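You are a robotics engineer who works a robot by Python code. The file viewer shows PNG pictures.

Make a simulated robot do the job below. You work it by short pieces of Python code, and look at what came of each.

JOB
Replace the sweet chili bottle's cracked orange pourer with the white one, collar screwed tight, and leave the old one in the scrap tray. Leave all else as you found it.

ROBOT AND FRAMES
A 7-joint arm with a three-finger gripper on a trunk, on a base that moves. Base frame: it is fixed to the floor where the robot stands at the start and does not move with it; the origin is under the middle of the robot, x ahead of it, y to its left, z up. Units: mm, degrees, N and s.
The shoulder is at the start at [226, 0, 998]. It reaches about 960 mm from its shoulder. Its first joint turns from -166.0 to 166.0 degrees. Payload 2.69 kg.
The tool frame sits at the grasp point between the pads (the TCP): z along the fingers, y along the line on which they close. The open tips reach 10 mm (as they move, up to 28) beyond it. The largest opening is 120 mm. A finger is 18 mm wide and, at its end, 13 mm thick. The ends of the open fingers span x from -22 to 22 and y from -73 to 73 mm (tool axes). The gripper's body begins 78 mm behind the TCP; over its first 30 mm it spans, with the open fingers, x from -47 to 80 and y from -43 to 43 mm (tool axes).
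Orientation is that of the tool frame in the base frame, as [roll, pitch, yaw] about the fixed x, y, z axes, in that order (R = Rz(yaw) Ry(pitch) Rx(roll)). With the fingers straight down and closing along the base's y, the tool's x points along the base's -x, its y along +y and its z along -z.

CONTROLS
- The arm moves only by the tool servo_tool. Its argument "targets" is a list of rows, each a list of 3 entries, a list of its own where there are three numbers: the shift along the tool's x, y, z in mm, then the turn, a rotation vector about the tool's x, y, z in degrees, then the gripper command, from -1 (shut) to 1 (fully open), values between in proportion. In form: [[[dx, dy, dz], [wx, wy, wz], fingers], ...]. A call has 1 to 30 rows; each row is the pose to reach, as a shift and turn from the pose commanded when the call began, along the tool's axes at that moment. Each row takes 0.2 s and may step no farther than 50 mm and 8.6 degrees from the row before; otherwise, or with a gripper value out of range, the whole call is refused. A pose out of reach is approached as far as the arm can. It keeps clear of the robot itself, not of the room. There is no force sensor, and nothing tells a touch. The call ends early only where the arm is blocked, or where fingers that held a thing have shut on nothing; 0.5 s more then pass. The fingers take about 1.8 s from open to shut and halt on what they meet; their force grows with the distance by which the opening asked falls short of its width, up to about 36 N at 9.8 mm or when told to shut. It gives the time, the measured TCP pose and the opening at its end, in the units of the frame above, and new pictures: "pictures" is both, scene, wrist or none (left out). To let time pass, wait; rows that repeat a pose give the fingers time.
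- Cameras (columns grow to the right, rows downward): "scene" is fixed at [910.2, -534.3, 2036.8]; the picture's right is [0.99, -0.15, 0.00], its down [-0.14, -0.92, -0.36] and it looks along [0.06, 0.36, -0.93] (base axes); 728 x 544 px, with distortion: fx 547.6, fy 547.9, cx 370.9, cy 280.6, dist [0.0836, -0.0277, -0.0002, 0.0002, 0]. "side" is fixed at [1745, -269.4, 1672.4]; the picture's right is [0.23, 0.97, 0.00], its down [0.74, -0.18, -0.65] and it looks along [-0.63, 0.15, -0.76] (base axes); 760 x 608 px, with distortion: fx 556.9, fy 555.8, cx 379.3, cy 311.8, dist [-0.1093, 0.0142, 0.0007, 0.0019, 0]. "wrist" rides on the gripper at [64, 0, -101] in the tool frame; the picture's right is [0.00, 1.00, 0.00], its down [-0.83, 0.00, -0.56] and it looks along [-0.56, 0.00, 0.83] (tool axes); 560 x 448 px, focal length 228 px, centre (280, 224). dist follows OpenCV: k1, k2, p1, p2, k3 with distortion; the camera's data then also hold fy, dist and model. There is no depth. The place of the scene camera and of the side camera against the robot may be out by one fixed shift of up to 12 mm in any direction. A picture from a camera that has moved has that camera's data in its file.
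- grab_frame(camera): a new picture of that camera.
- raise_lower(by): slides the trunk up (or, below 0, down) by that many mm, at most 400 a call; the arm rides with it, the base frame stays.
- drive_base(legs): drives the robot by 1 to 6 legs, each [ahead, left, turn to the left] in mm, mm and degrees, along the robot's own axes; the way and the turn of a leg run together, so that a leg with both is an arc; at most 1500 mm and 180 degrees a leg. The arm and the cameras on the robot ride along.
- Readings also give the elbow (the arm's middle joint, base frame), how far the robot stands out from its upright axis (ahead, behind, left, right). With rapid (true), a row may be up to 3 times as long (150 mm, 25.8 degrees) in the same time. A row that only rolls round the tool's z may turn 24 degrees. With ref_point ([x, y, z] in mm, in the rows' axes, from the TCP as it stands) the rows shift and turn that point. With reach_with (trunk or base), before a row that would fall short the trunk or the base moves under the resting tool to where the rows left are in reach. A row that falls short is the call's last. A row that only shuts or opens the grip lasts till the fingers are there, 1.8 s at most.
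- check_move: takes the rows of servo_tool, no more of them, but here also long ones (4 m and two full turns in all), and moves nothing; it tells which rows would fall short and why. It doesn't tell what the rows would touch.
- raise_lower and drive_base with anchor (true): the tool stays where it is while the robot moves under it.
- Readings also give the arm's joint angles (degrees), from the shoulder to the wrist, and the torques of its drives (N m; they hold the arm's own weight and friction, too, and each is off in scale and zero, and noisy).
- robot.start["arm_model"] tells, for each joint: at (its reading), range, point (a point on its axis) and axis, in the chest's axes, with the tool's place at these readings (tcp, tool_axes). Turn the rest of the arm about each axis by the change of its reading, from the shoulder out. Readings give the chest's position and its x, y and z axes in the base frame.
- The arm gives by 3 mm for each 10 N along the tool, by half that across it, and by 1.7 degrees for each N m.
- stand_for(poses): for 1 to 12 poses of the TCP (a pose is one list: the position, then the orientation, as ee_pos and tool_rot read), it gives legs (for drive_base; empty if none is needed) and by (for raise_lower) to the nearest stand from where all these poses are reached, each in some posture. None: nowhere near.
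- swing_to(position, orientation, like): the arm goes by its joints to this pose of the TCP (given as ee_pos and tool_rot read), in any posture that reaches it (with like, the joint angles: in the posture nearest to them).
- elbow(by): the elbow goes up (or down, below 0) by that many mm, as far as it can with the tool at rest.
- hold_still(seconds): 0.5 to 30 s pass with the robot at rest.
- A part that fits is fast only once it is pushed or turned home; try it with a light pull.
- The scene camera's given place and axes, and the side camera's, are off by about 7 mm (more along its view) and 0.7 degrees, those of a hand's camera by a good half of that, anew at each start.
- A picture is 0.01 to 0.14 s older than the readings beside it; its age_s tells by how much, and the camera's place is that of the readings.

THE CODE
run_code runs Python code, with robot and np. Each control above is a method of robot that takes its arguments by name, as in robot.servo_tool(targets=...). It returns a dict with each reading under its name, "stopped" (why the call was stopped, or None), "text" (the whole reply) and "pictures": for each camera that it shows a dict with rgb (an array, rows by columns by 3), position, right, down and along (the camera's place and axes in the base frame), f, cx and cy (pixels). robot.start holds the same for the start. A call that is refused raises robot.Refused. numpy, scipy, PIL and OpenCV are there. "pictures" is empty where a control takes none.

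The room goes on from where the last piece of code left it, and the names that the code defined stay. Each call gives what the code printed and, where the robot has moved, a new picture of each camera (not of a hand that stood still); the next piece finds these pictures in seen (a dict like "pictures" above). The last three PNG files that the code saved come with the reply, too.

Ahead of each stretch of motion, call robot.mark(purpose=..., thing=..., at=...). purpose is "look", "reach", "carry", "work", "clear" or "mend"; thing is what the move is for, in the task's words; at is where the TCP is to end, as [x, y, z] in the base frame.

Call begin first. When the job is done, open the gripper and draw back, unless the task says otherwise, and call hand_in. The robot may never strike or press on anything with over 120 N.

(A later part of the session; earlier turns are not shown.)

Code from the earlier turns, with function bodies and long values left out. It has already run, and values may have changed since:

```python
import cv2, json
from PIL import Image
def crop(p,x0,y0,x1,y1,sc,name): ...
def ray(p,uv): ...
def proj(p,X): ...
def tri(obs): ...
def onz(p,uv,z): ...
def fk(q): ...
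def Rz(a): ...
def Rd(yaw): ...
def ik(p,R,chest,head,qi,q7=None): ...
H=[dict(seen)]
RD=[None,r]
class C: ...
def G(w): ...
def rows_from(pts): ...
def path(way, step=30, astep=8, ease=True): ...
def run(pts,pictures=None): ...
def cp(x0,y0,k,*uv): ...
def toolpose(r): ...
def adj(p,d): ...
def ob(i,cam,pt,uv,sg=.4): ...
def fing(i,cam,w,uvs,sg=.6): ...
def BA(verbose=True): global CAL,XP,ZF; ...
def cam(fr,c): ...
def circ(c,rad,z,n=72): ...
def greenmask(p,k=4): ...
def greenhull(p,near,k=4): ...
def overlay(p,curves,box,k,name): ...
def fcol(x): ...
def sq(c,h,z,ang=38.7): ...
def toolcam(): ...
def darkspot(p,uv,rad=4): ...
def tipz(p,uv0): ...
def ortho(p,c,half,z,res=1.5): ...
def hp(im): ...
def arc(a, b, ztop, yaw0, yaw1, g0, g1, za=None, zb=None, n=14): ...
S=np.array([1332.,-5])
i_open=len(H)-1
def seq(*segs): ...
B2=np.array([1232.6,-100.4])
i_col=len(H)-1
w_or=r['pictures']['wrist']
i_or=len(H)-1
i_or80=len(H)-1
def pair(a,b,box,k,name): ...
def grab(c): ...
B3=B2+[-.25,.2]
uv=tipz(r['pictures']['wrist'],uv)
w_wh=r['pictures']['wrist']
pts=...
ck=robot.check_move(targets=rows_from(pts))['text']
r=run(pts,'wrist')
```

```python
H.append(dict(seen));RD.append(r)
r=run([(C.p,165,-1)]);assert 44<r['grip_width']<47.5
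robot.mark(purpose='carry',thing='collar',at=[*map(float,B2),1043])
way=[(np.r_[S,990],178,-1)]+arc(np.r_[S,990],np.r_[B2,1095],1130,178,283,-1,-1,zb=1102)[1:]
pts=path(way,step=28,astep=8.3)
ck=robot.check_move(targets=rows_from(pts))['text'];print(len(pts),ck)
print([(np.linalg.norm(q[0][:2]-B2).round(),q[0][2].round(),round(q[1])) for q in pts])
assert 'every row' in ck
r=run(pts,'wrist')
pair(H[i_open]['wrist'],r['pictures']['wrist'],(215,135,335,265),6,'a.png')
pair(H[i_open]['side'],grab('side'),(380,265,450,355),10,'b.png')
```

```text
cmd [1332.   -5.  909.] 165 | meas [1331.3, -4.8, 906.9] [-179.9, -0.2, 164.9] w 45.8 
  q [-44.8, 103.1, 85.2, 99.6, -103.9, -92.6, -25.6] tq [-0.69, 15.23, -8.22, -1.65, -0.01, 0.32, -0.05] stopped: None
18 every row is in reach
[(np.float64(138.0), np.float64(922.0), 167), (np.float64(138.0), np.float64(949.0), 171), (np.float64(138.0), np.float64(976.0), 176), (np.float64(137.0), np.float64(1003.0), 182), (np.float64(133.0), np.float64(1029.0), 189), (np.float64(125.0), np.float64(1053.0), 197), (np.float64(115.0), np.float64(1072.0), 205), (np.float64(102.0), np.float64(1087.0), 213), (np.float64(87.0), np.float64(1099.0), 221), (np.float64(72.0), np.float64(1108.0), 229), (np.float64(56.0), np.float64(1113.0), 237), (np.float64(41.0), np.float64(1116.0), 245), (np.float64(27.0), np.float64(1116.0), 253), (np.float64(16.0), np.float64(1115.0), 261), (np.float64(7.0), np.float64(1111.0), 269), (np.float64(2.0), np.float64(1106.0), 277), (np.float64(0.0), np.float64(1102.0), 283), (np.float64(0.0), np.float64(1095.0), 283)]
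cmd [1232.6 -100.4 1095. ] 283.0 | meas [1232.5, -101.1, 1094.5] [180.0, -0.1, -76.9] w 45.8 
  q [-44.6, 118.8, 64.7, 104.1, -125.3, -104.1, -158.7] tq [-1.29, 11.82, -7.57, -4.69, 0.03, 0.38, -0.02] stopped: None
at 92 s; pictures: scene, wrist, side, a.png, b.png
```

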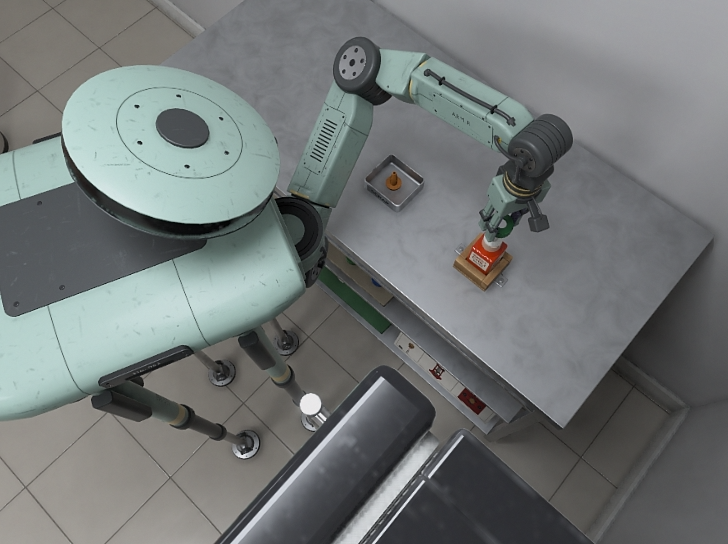

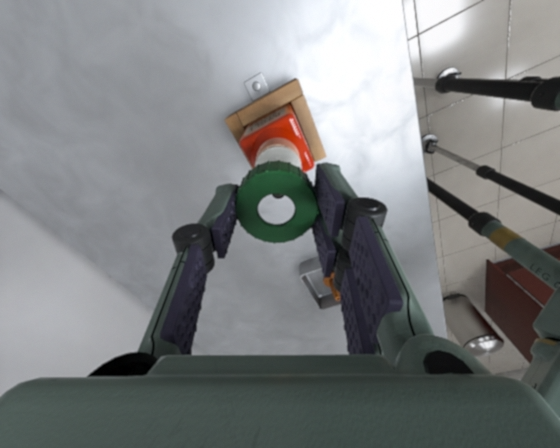

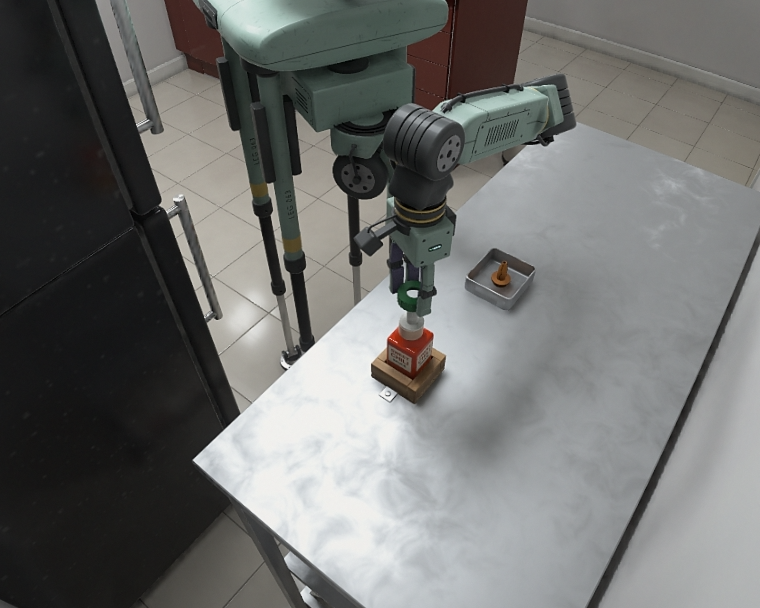

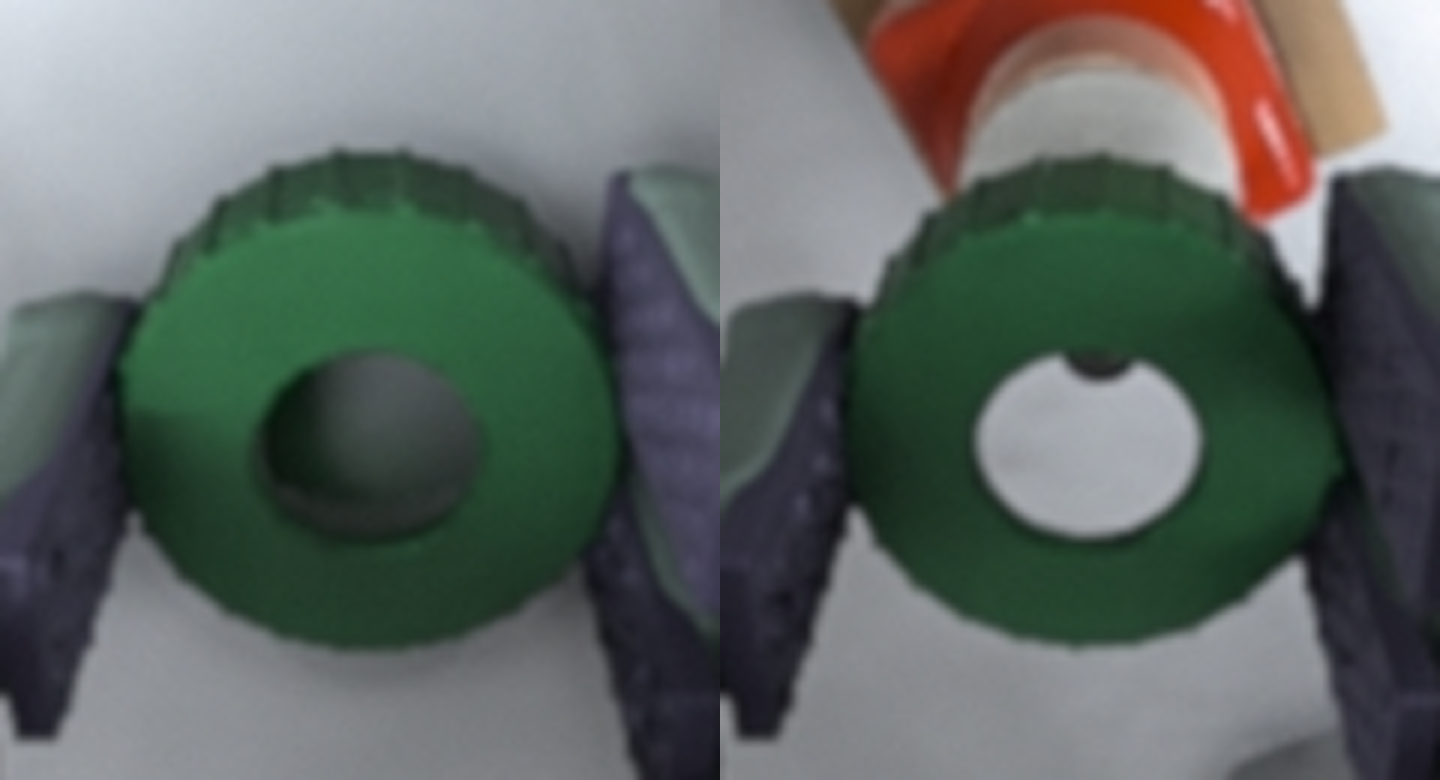

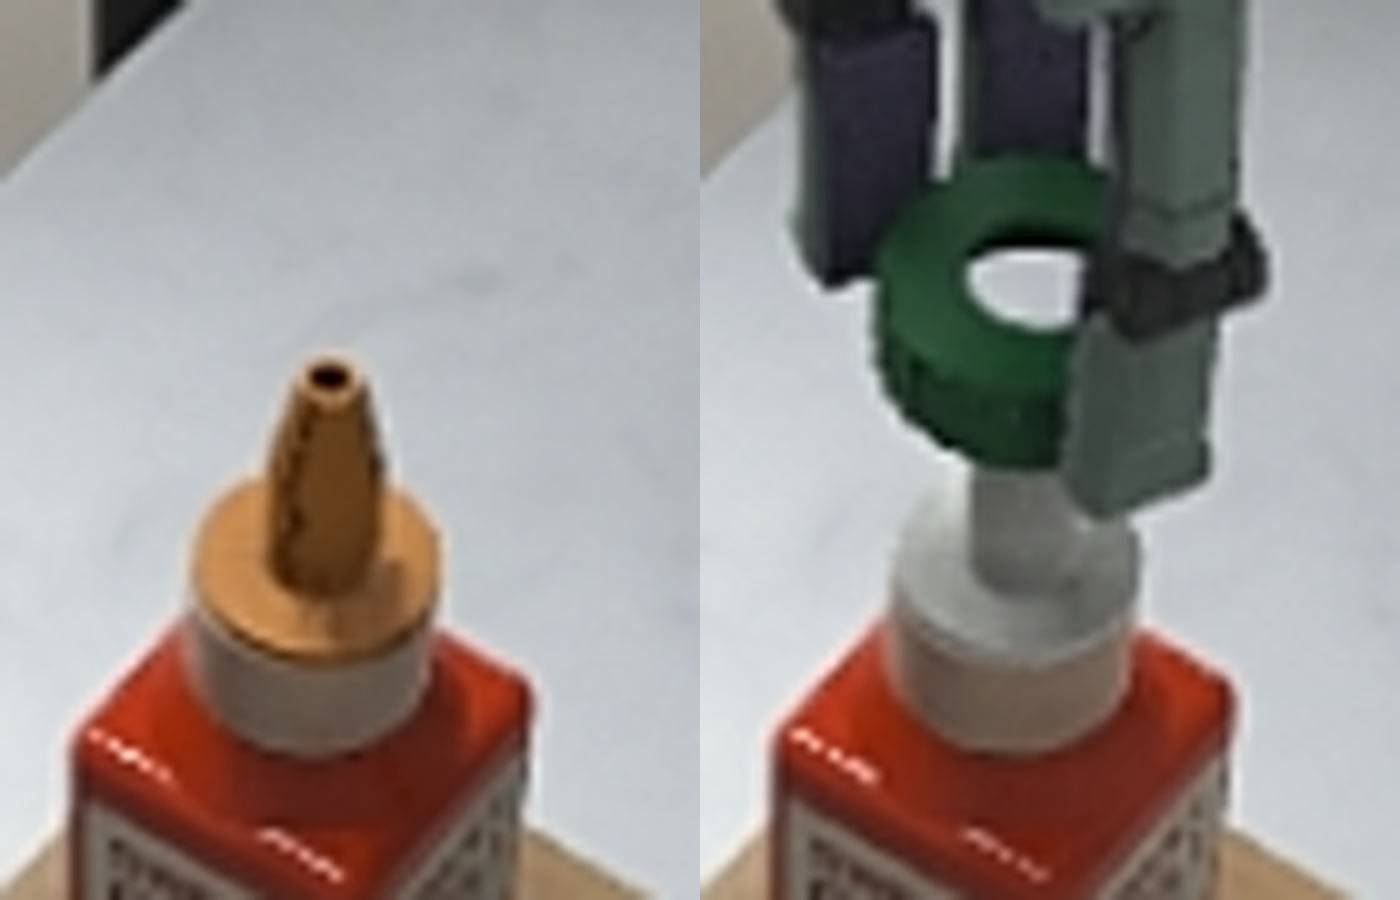

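```python
H.append(dict(seen));RD.append(r)
d=onz(toolcam(),(277.8,193.8),1094.4-1059.6);print(d,'hole',onz(toolcam(),(276,208.9),10.5))
d[2]=0;B4=(C.p+Rd(283)@(d-[0,.3,0])*.7)[:2];print(B4)
r=run(path([(np.r_[B4,1085],283,-1),(np.r_[B4,1051],283,-1)],step=9),'wrist');uv=tipz(r['pictures']['wrist'],(275.5,230))
print(onz(toolcam(),uv,1050.4-1059.6))
pair(H[11]['wrist'],r['pictures']['wrist'],(215,135,335,265),6,'a.png')
pair(H[11]['side'],grab('side'),(380,275,450,355),10,'b.png')
```

```text
[-2.5  0.7 34.8] hole [ 0.2 -0.  10.5]
[1231.9  -98.7]
cmd [1231.9  -98.7 1051. ] 283.0 | meas [1232.4, -99.0, 1051.5] [180.0, -0.1, -77.0] w 45.8 
  q [-45.5, 115.5, 67.5, 109.4, -122.1, -100.4, -160.1] tq [-0.25, 12.36, -7.52, -4.87, 0.0, 0.28, -0.05] stopped: None
tip px [277.4 228.6] on tool axis [ 0.   1.  -8.4]
[ 0.6  1.  -9.2]
at 94 s; pictures: scene, wrist, side, a.png, b.png
```

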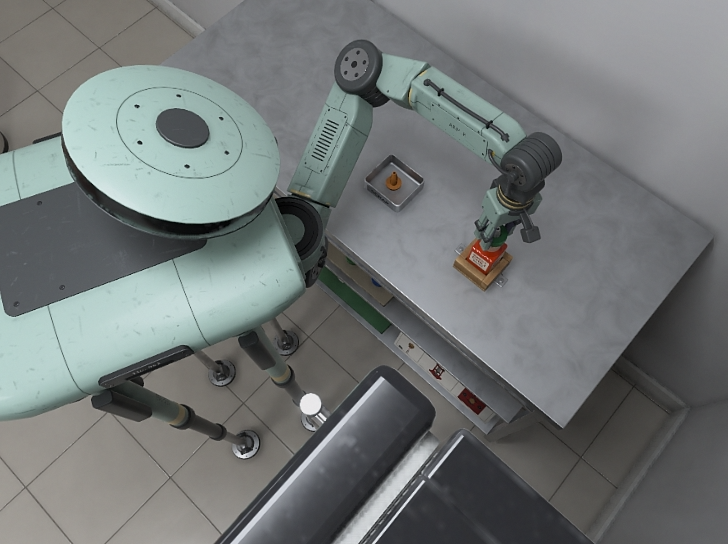

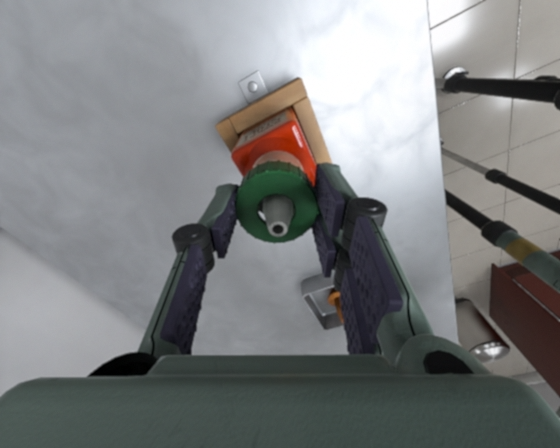

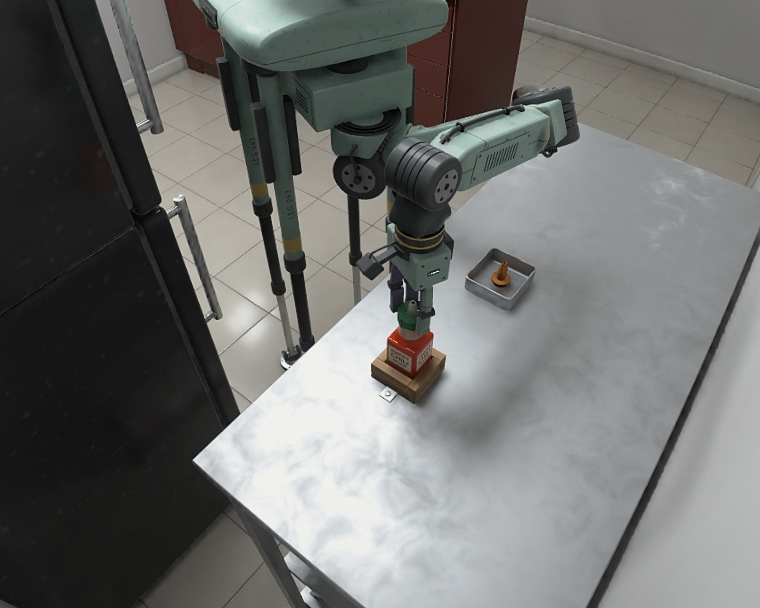

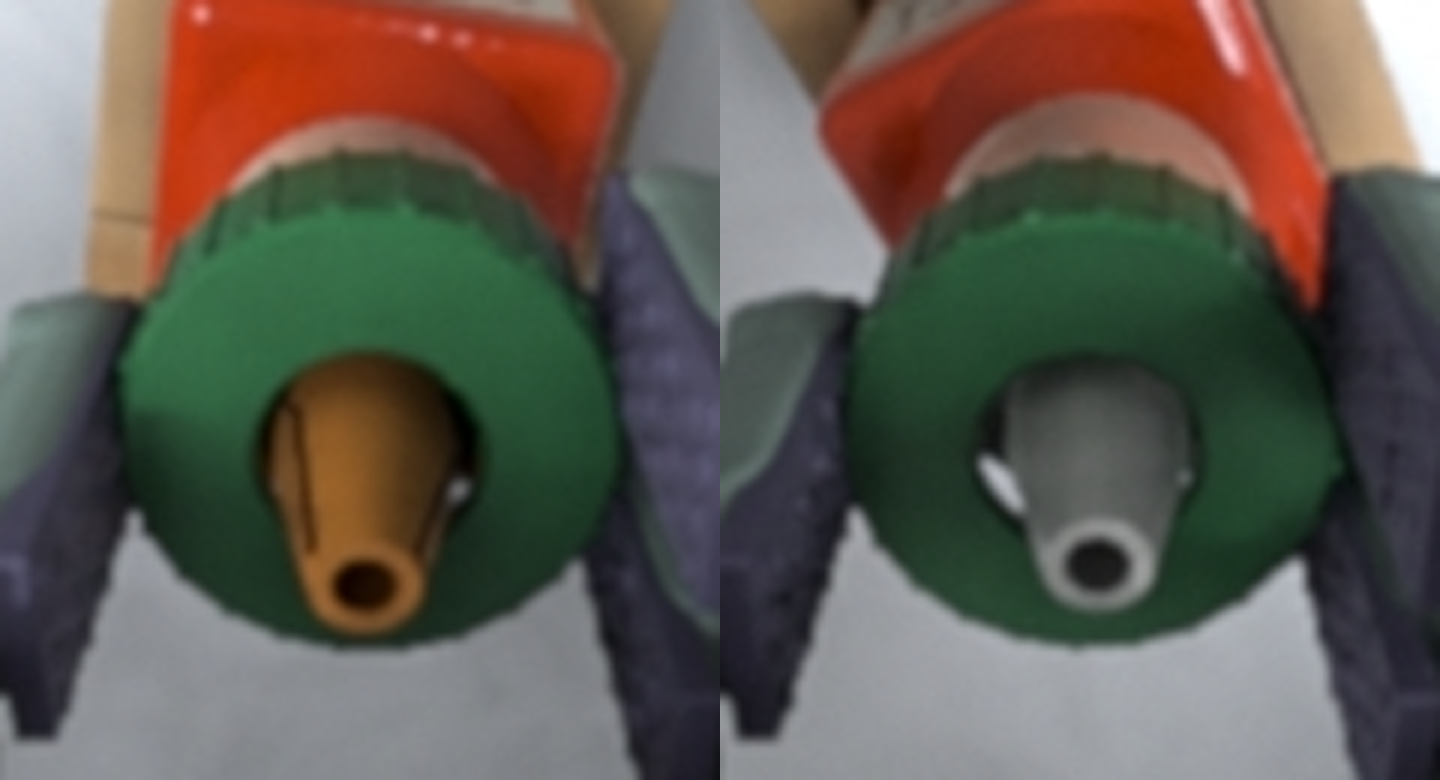

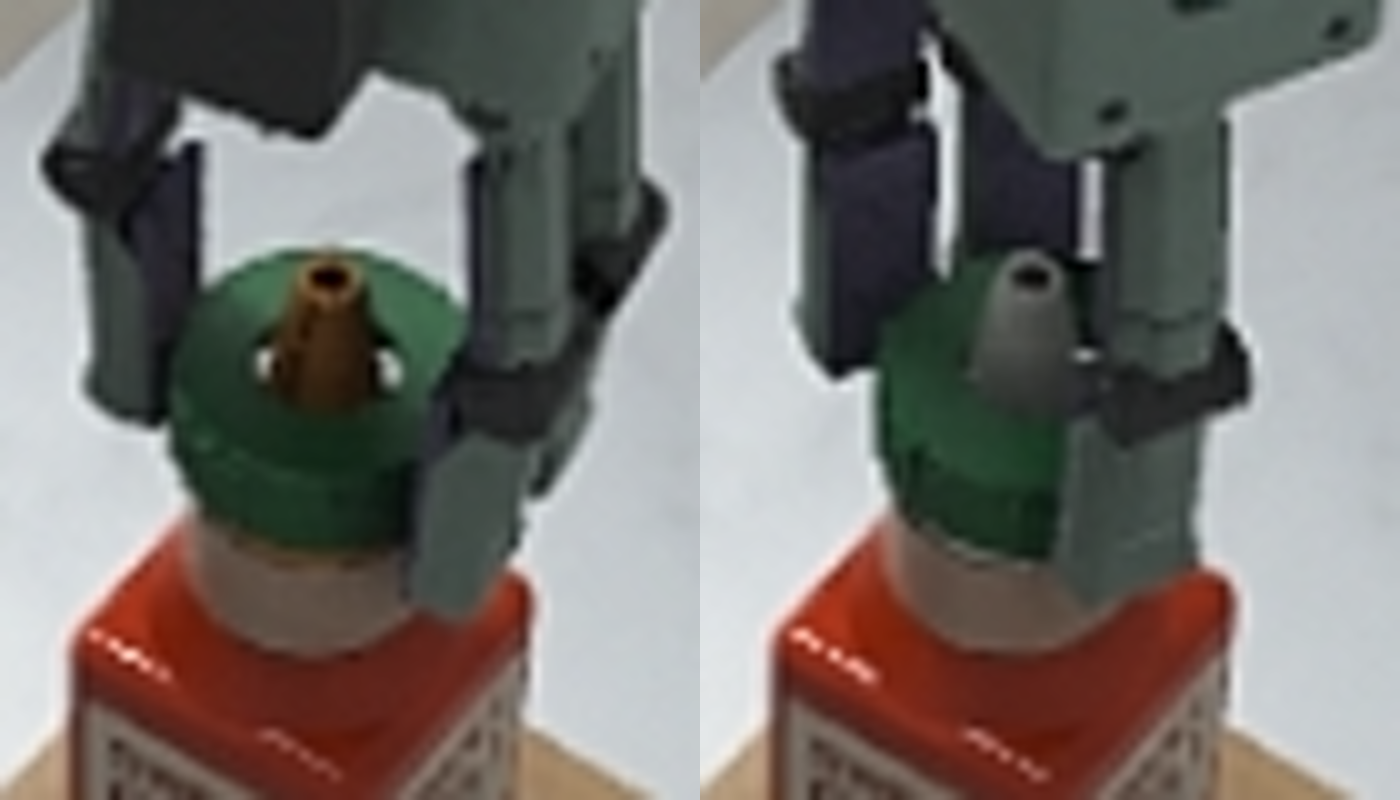

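```python
H.append(dict(seen));RD.append(r)
B5=np.array([1231.3,-99.4])
robot.mark(purpose='carry',thing='collar',at=[*map(float,B5),1039.5])
r=run([(np.r_[B5,z],283,-1) for z in (1049,1046.5,1044,1041.5,1039.3)],'wrist');uv=tipz(r['pictures']['wrist'],(275.5,240))
pair(H[9]['wrist'],r['pictures']['wrist'],(215,135,335,265),6,'a.png')
pair(H[9]['side'],grab('side'),(380,275,450,355),10,'b.png')
```

```text
cmd [1231.3  -99.4 1039.3] 283 | meas [1230.6, -100.1, 1042.6] [-179.9, -0.1, -77.2] w 45.8 
  q [-45.4, 114.9, 68.1, 110.5, -121.4, -99.6, -160.7] tq [-2.15, 9.92, -3.89, -2.62, 0.37, -0.27, -0.02] stopped: None
tip px [274.7 242.3] on tool axis [  0.   -0.1 -19.1]
at 95 s; pictures: scene, wrist, side, a.png, b.png
```

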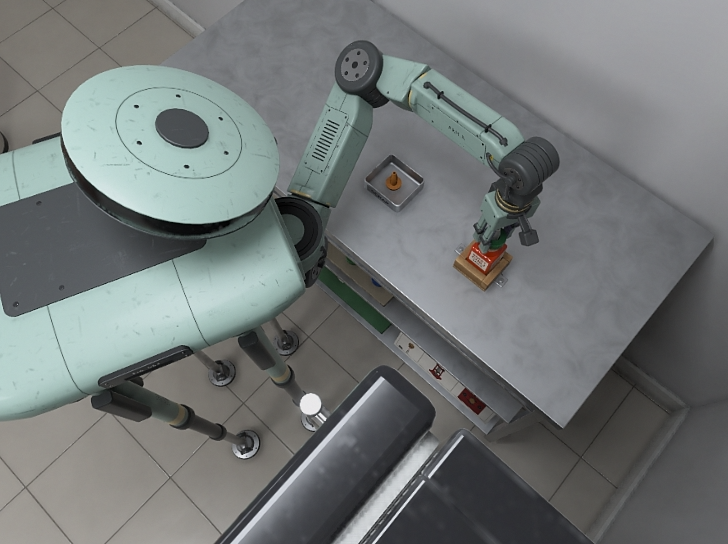

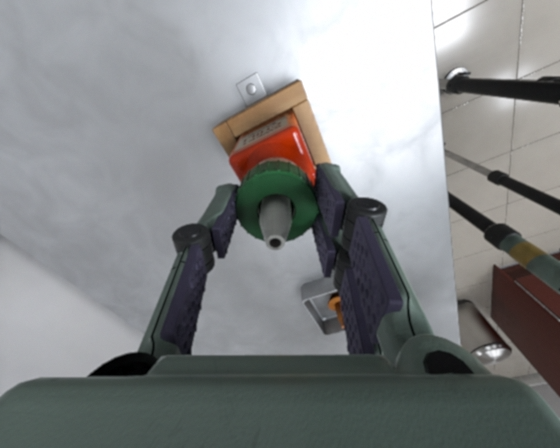

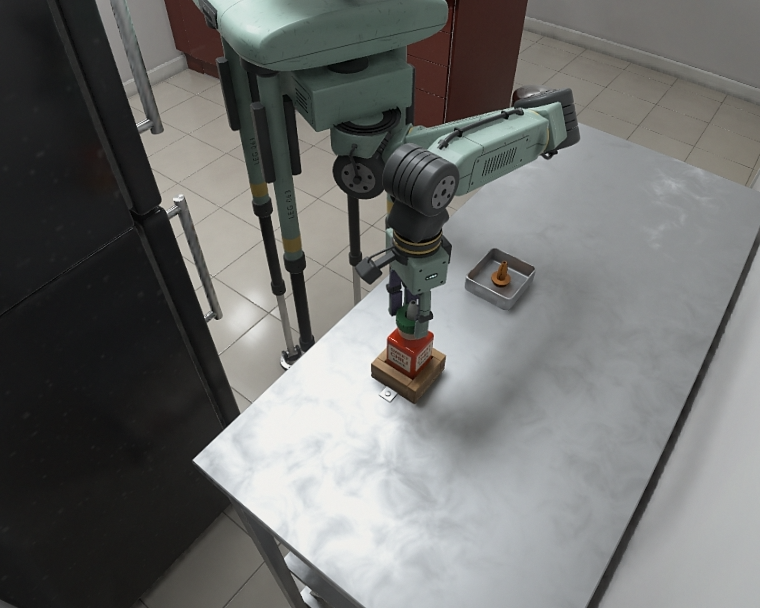

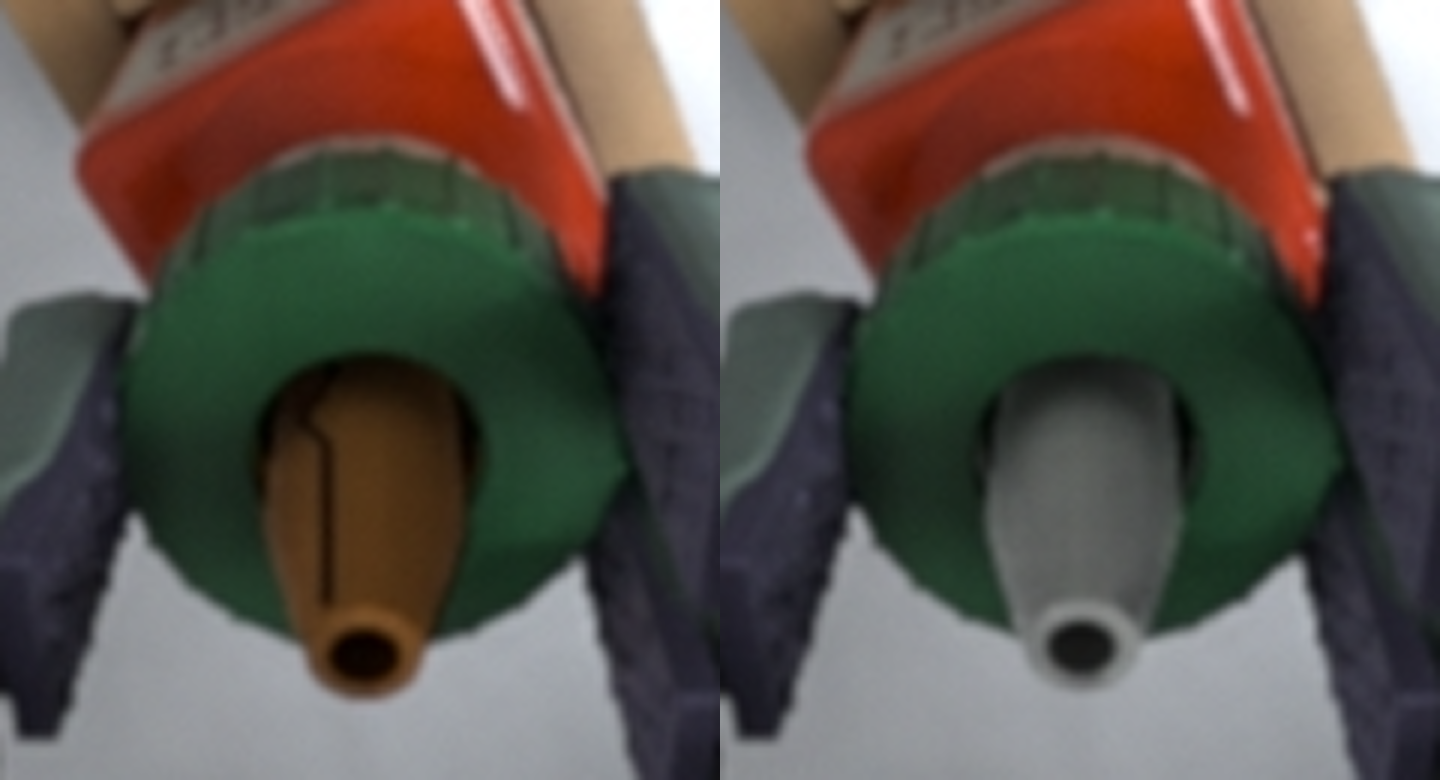

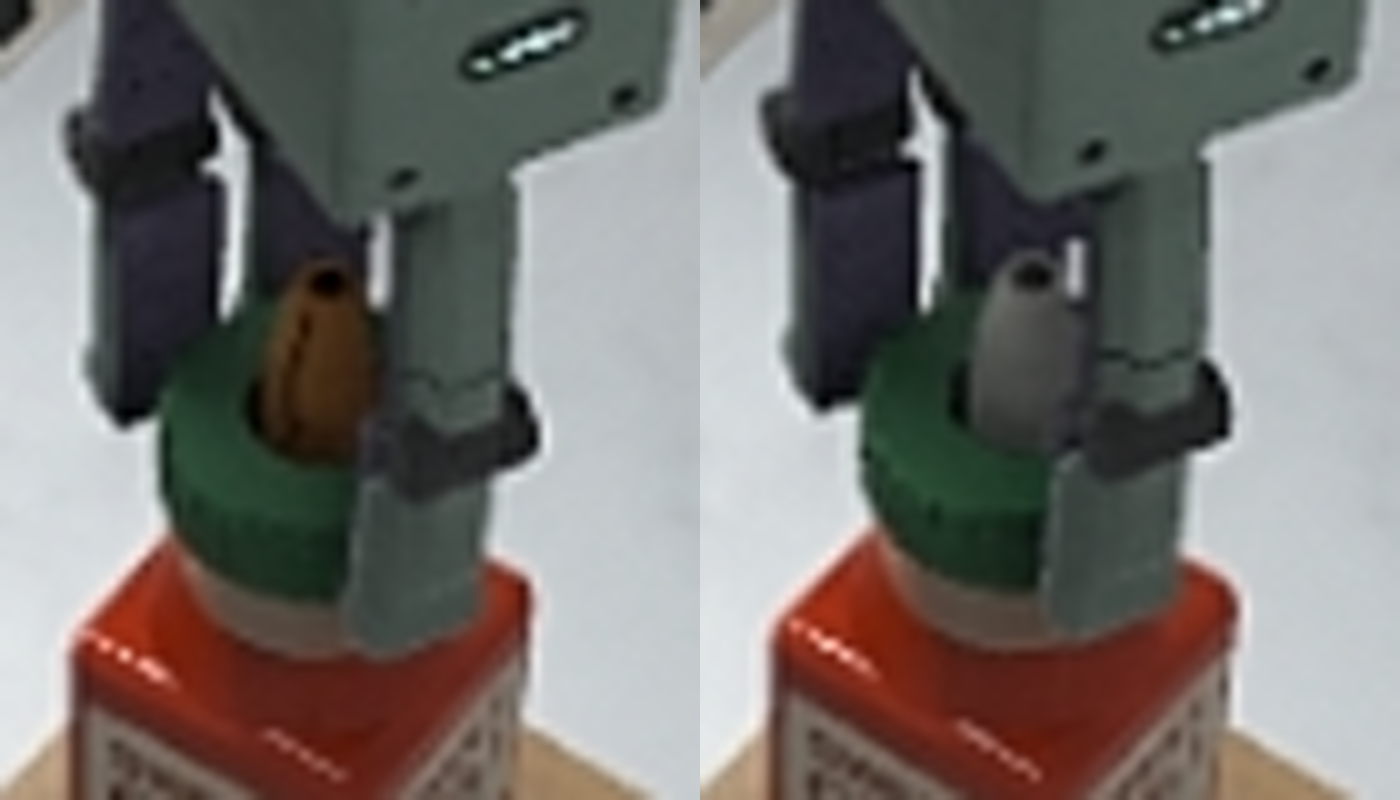

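```python
H.append(dict(seen));RD.append(r);i_st=len(H)-1
B6=np.array([1231.7,-99.8])
robot.mark(purpose='work',thing='collar (screw on)',at=[*map(float,B6),1037.8])
r=run(path([(np.r_[B6,1039.3],120,-1),(np.r_[B6,1037.8],-43,-1)],astep=16),'wrist');uv=tipz(r['pictures']['wrist'],uv)
pair(H[i_st]['wrist'],r['pictures']['wrist'],(215,135,335,265),6,'a.png')
pair(H[3]['side'],grab('side'),(380,275,450,355),10,'b.png')
```

```text
cmd [1231.7  -99.8 1037.8] -43.0 | meas [1231.5, -101.0, 1039.3] [-180.0, -0.1, -43.2] w 45.8 
  q [-41.4, 106.2, 63.5, 111.0, -115.7, -107.3, 160.8] tq [-0.8, 11.42, -5.2, -2.55, 0.08, -0.27, -0.01] stopped: None
tip px [274.2 245. ] on tool axis [ -0.   -0.3 -21.1]
at 100 s; pictures: scene, wrist, side, a.png, b.png
```

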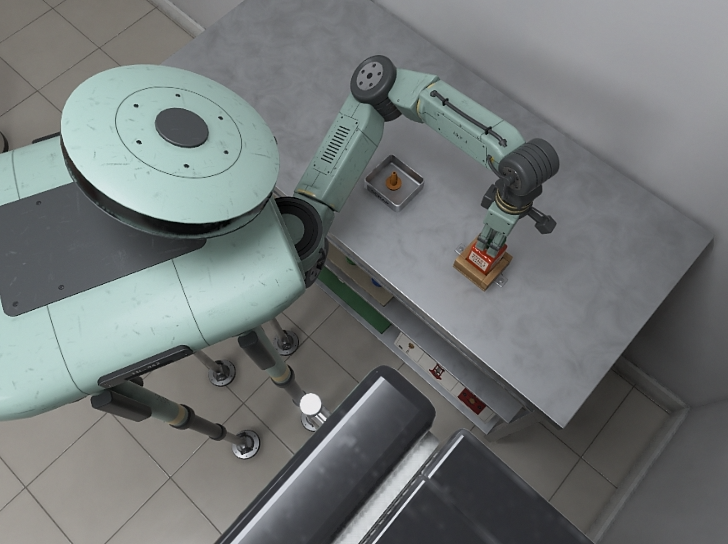

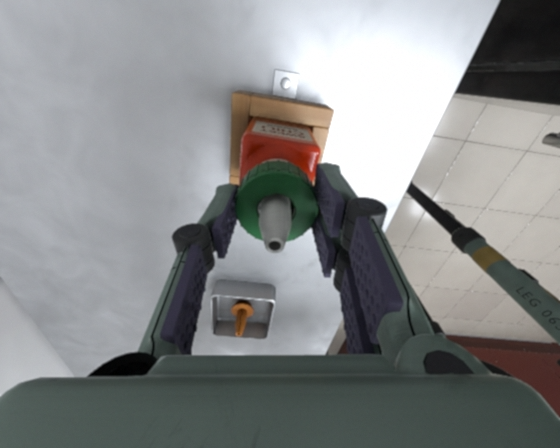

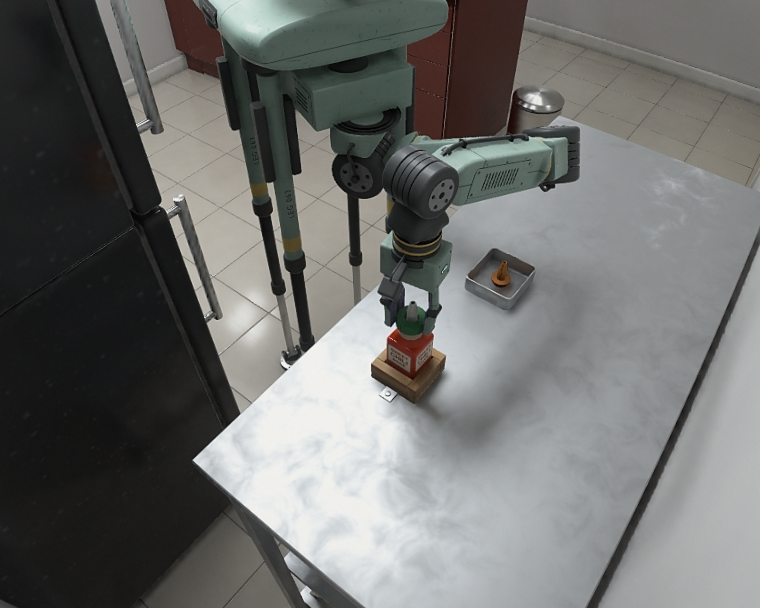

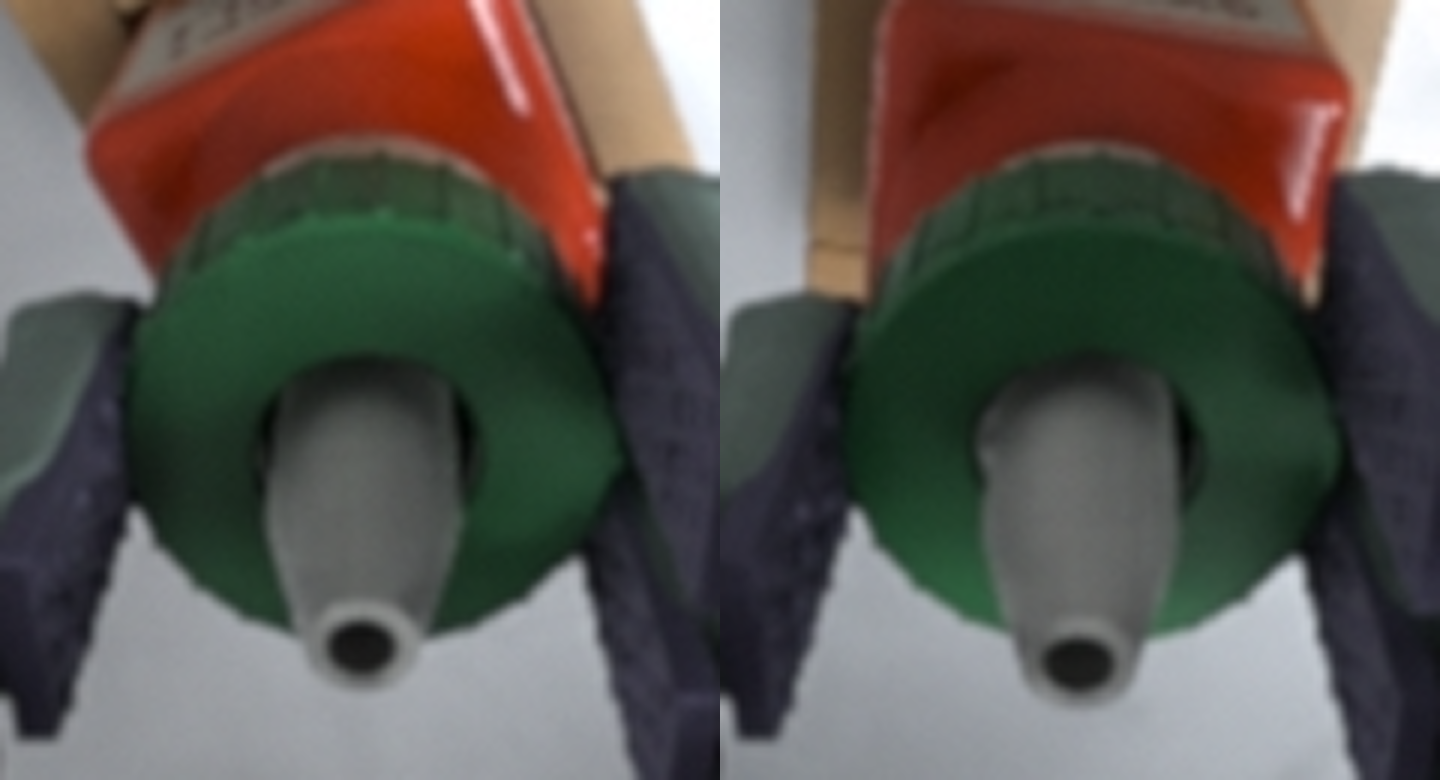

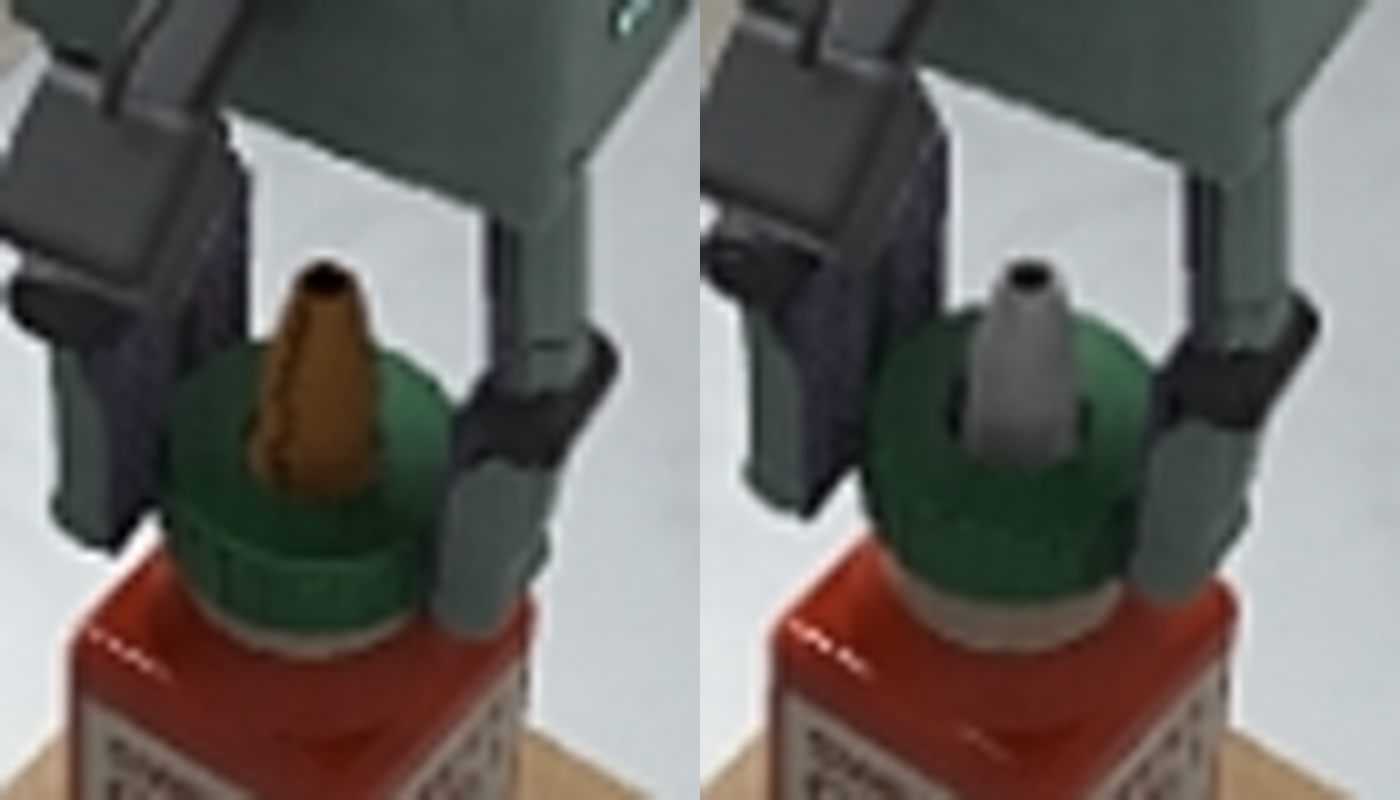

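```python
H.append(dict(seen));RD.append(r)
def regrip(z,zg):
    global uv
    run([(np.r_[B6,z],C.yaw,-1),(np.r_[B6,z],C.yaw,G(62))])
    r=run(path([(np.r_[B6,zg],283,G(62))],astep=22)+[(np.r_[B6,zg],283,-1)],'wrist');uv=tipz(r['pictures']['wrist'],uv)
    assert 44<r['grip_width']<47.5 and not r['stopped'];return r
robot.mark(purpose='work',thing='collar (screw on)',at=[*map(float,B6),1036.3])
r=regrip(1039.6,1039.4)
r=run(path([(np.r_[B6,1036.3],-43,-1)],astep=18),'wrist');uv=tipz(r['pictures']['wrist'],uv)
pair(H[3]['wrist'],r['pictures']['wrist'],(215,135,335,275),6,'a.png')
pair(H[3]['side'],grab('side'),(380,275,450,355),10,'b.png')
```

```text
cmd [1231.7  -99.8 1039.6] -43.0 | meas [1231.6, -99.3, 1039.2] [-180.0, -0.1, -43.2] w 62.1 
  q [-41.5, 106.1, 63.5, 111.1, -115.6, -107.3, 160.8] tq [-0.5, 13.62, -7.96, -3.31, 0.03, 0.3, -0.01] stopped: None
cmd [1231.7  -99.8 1039.4] 283 | meas [1231.2, -99.1, 1039.7] [180.0, 0.0, -77.0] w 45.5 
  q [-46.1, 116.1, 69.1, 110.9, -122.0, -98.3, -160.2] tq [-0.52, 12.01, -7.38, -5.13, 0.12, 0.26, -0.04] stopped: None
tip px [274.1 244.1] on tool axis [  0.   -0.3 -20.4]
cmd [1231.7  -99.8 1036.3] -43.0 | meas [1233.2, -98.5, 1037.3] [179.7, 0.1, -43.1] w 45.5 
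  q [-42.0, 107.0, 64.2, 110.9, -116.3, -106.5, 161.2] tq [-0.05, 12.73, -7.61, -3.19, 0.53, 0.5, 0.01] stopped: None
tip px [274.  246.9] on tool axis [ -0.   -0.3 -22.4]
at 111 s; pictures: scene, wrist, side, a.png, b.png
```

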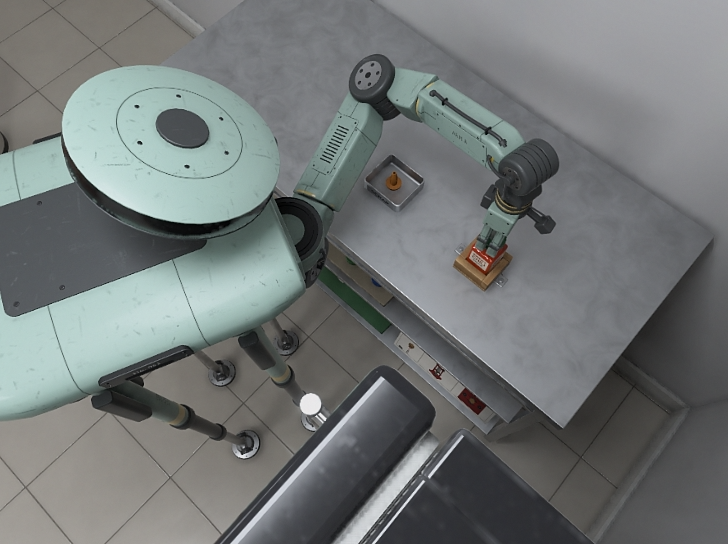

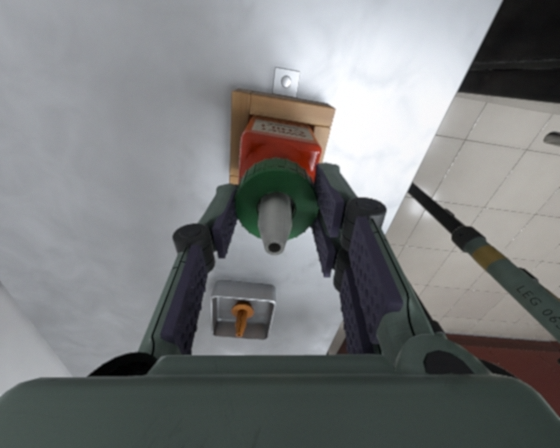

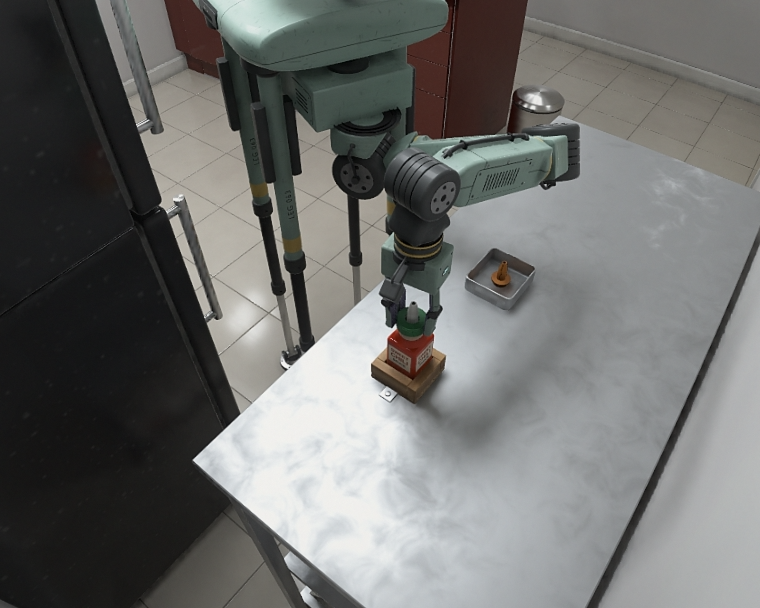

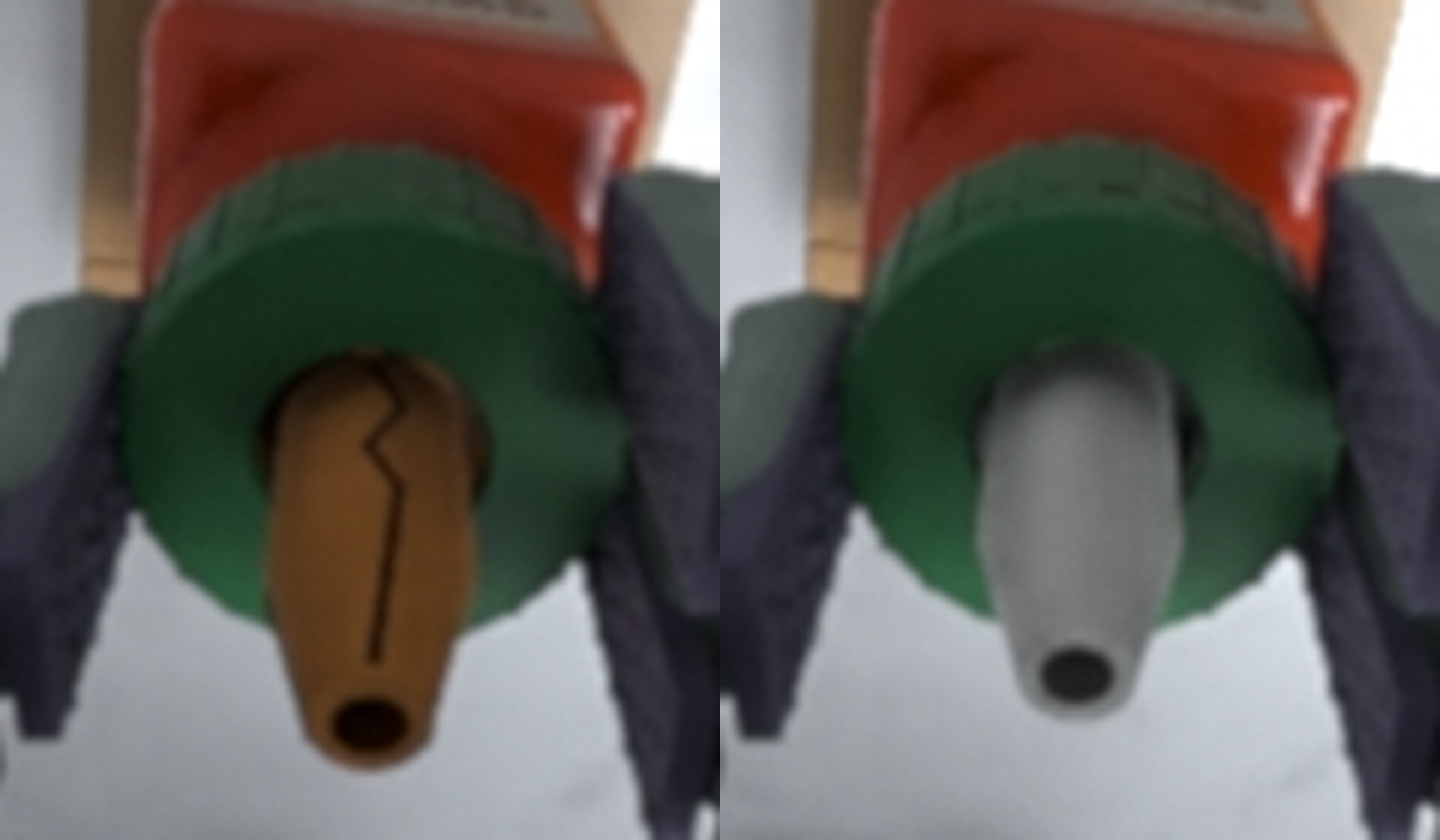

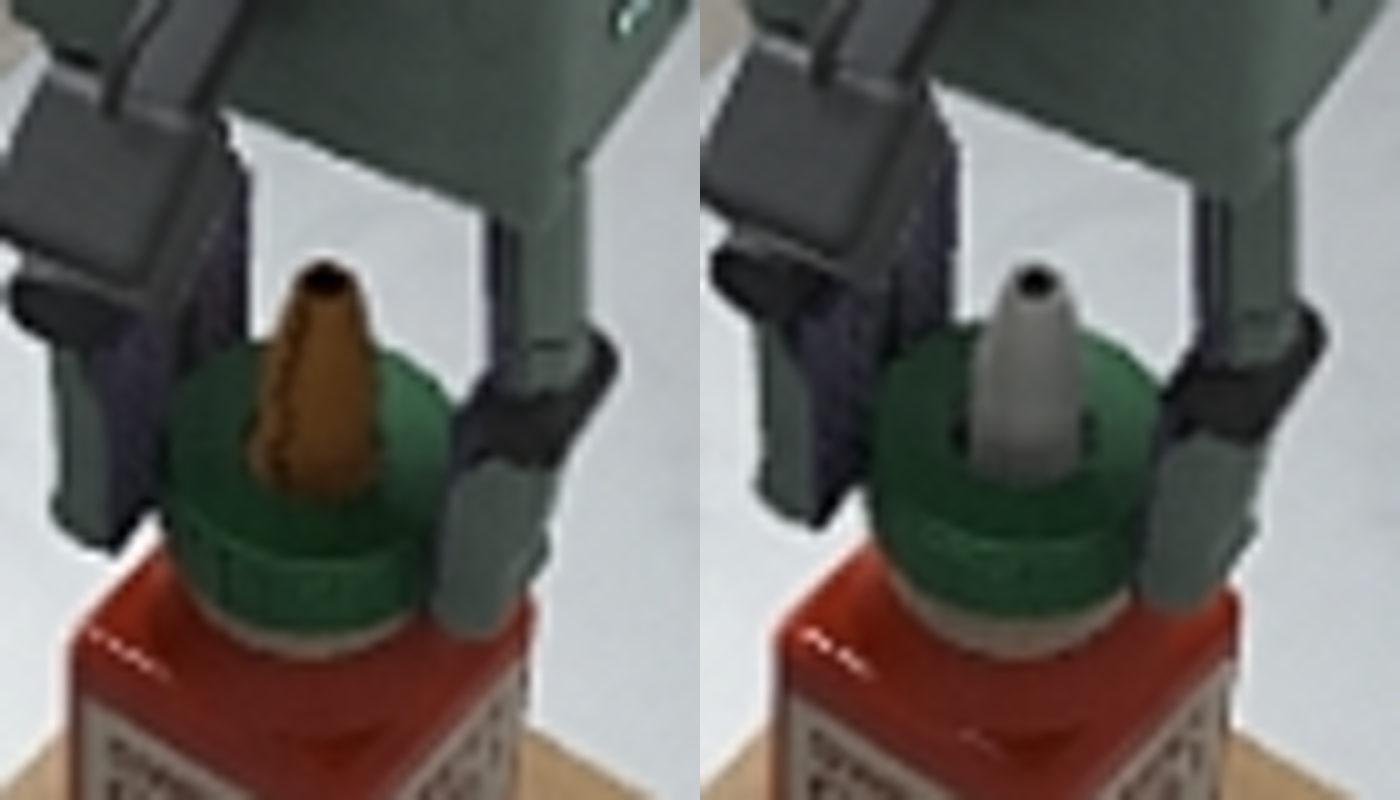

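```python
H.append(dict(seen));RD.append(r)
B6=np.array([1232.0,-100.1])
robot.mark(purpose='work',thing='collar (screw on)',at=[*map(float,B6),1032.8])
r=regrip(1037.0,1035.6)
r=run(path([(np.r_[B6,1032.8],-43,-1)],astep=16),'wrist');uv=tipz(r['pictures']['wrist'],uv+[0,3])
pair(H[3]['wrist'],r['pictures']['wrist'],(215,135,335,275),6,'a.png')
pair(H[3]['side'],grab('side'),(380,275,450,355),10,'b.png')
```

```text
cmd [1232.  -100.1 1037. ] -43.0 | meas [1233.3, -98.7, 1037.3] [179.8, 0.1, -43.1] w 61.4 
  q [-41.9, 107.0, 64.2, 110.9, -116.3, -106.6, 161.2] tq [-0.8, 13.31, -7.79, -3.37, 0.03, 0.35, -0.05] stopped: None
cmd [1232.  -100.1 1035.6] 283 | meas [1232.2, -99.7, 1035.6] [179.9, -0.2, -76.9] w 45.7 
  q [-46.1, 116.0, 69.6, 111.1, -121.9, -97.6, -160.0] tq [-0.5, 12.75, -7.46, -4.89, -0.04, 0.23, -0.1] stopped: None
tip px [274.8 251.2] on tool axis [  0.    0.1 -25.2]
cmd [1232.  -100.1 1032.8] -43.0 | meas [1232.7, -100.2, 1032.9] [179.9, -0.1, -43.2] w 45.7 
  q [-41.4, 105.3, 64.0, 111.6, -114.9, -107.1, 160.5] tq [-0.47, 13.15, -7.94, -3.24, -0.28, 0.18, 0.0] stopped: None
tip px [274.6 254.7] on tool axis [  0.    0.1 -27.4]
at 121 s; pictures: scene, wrist, side, a.png, b.png
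```

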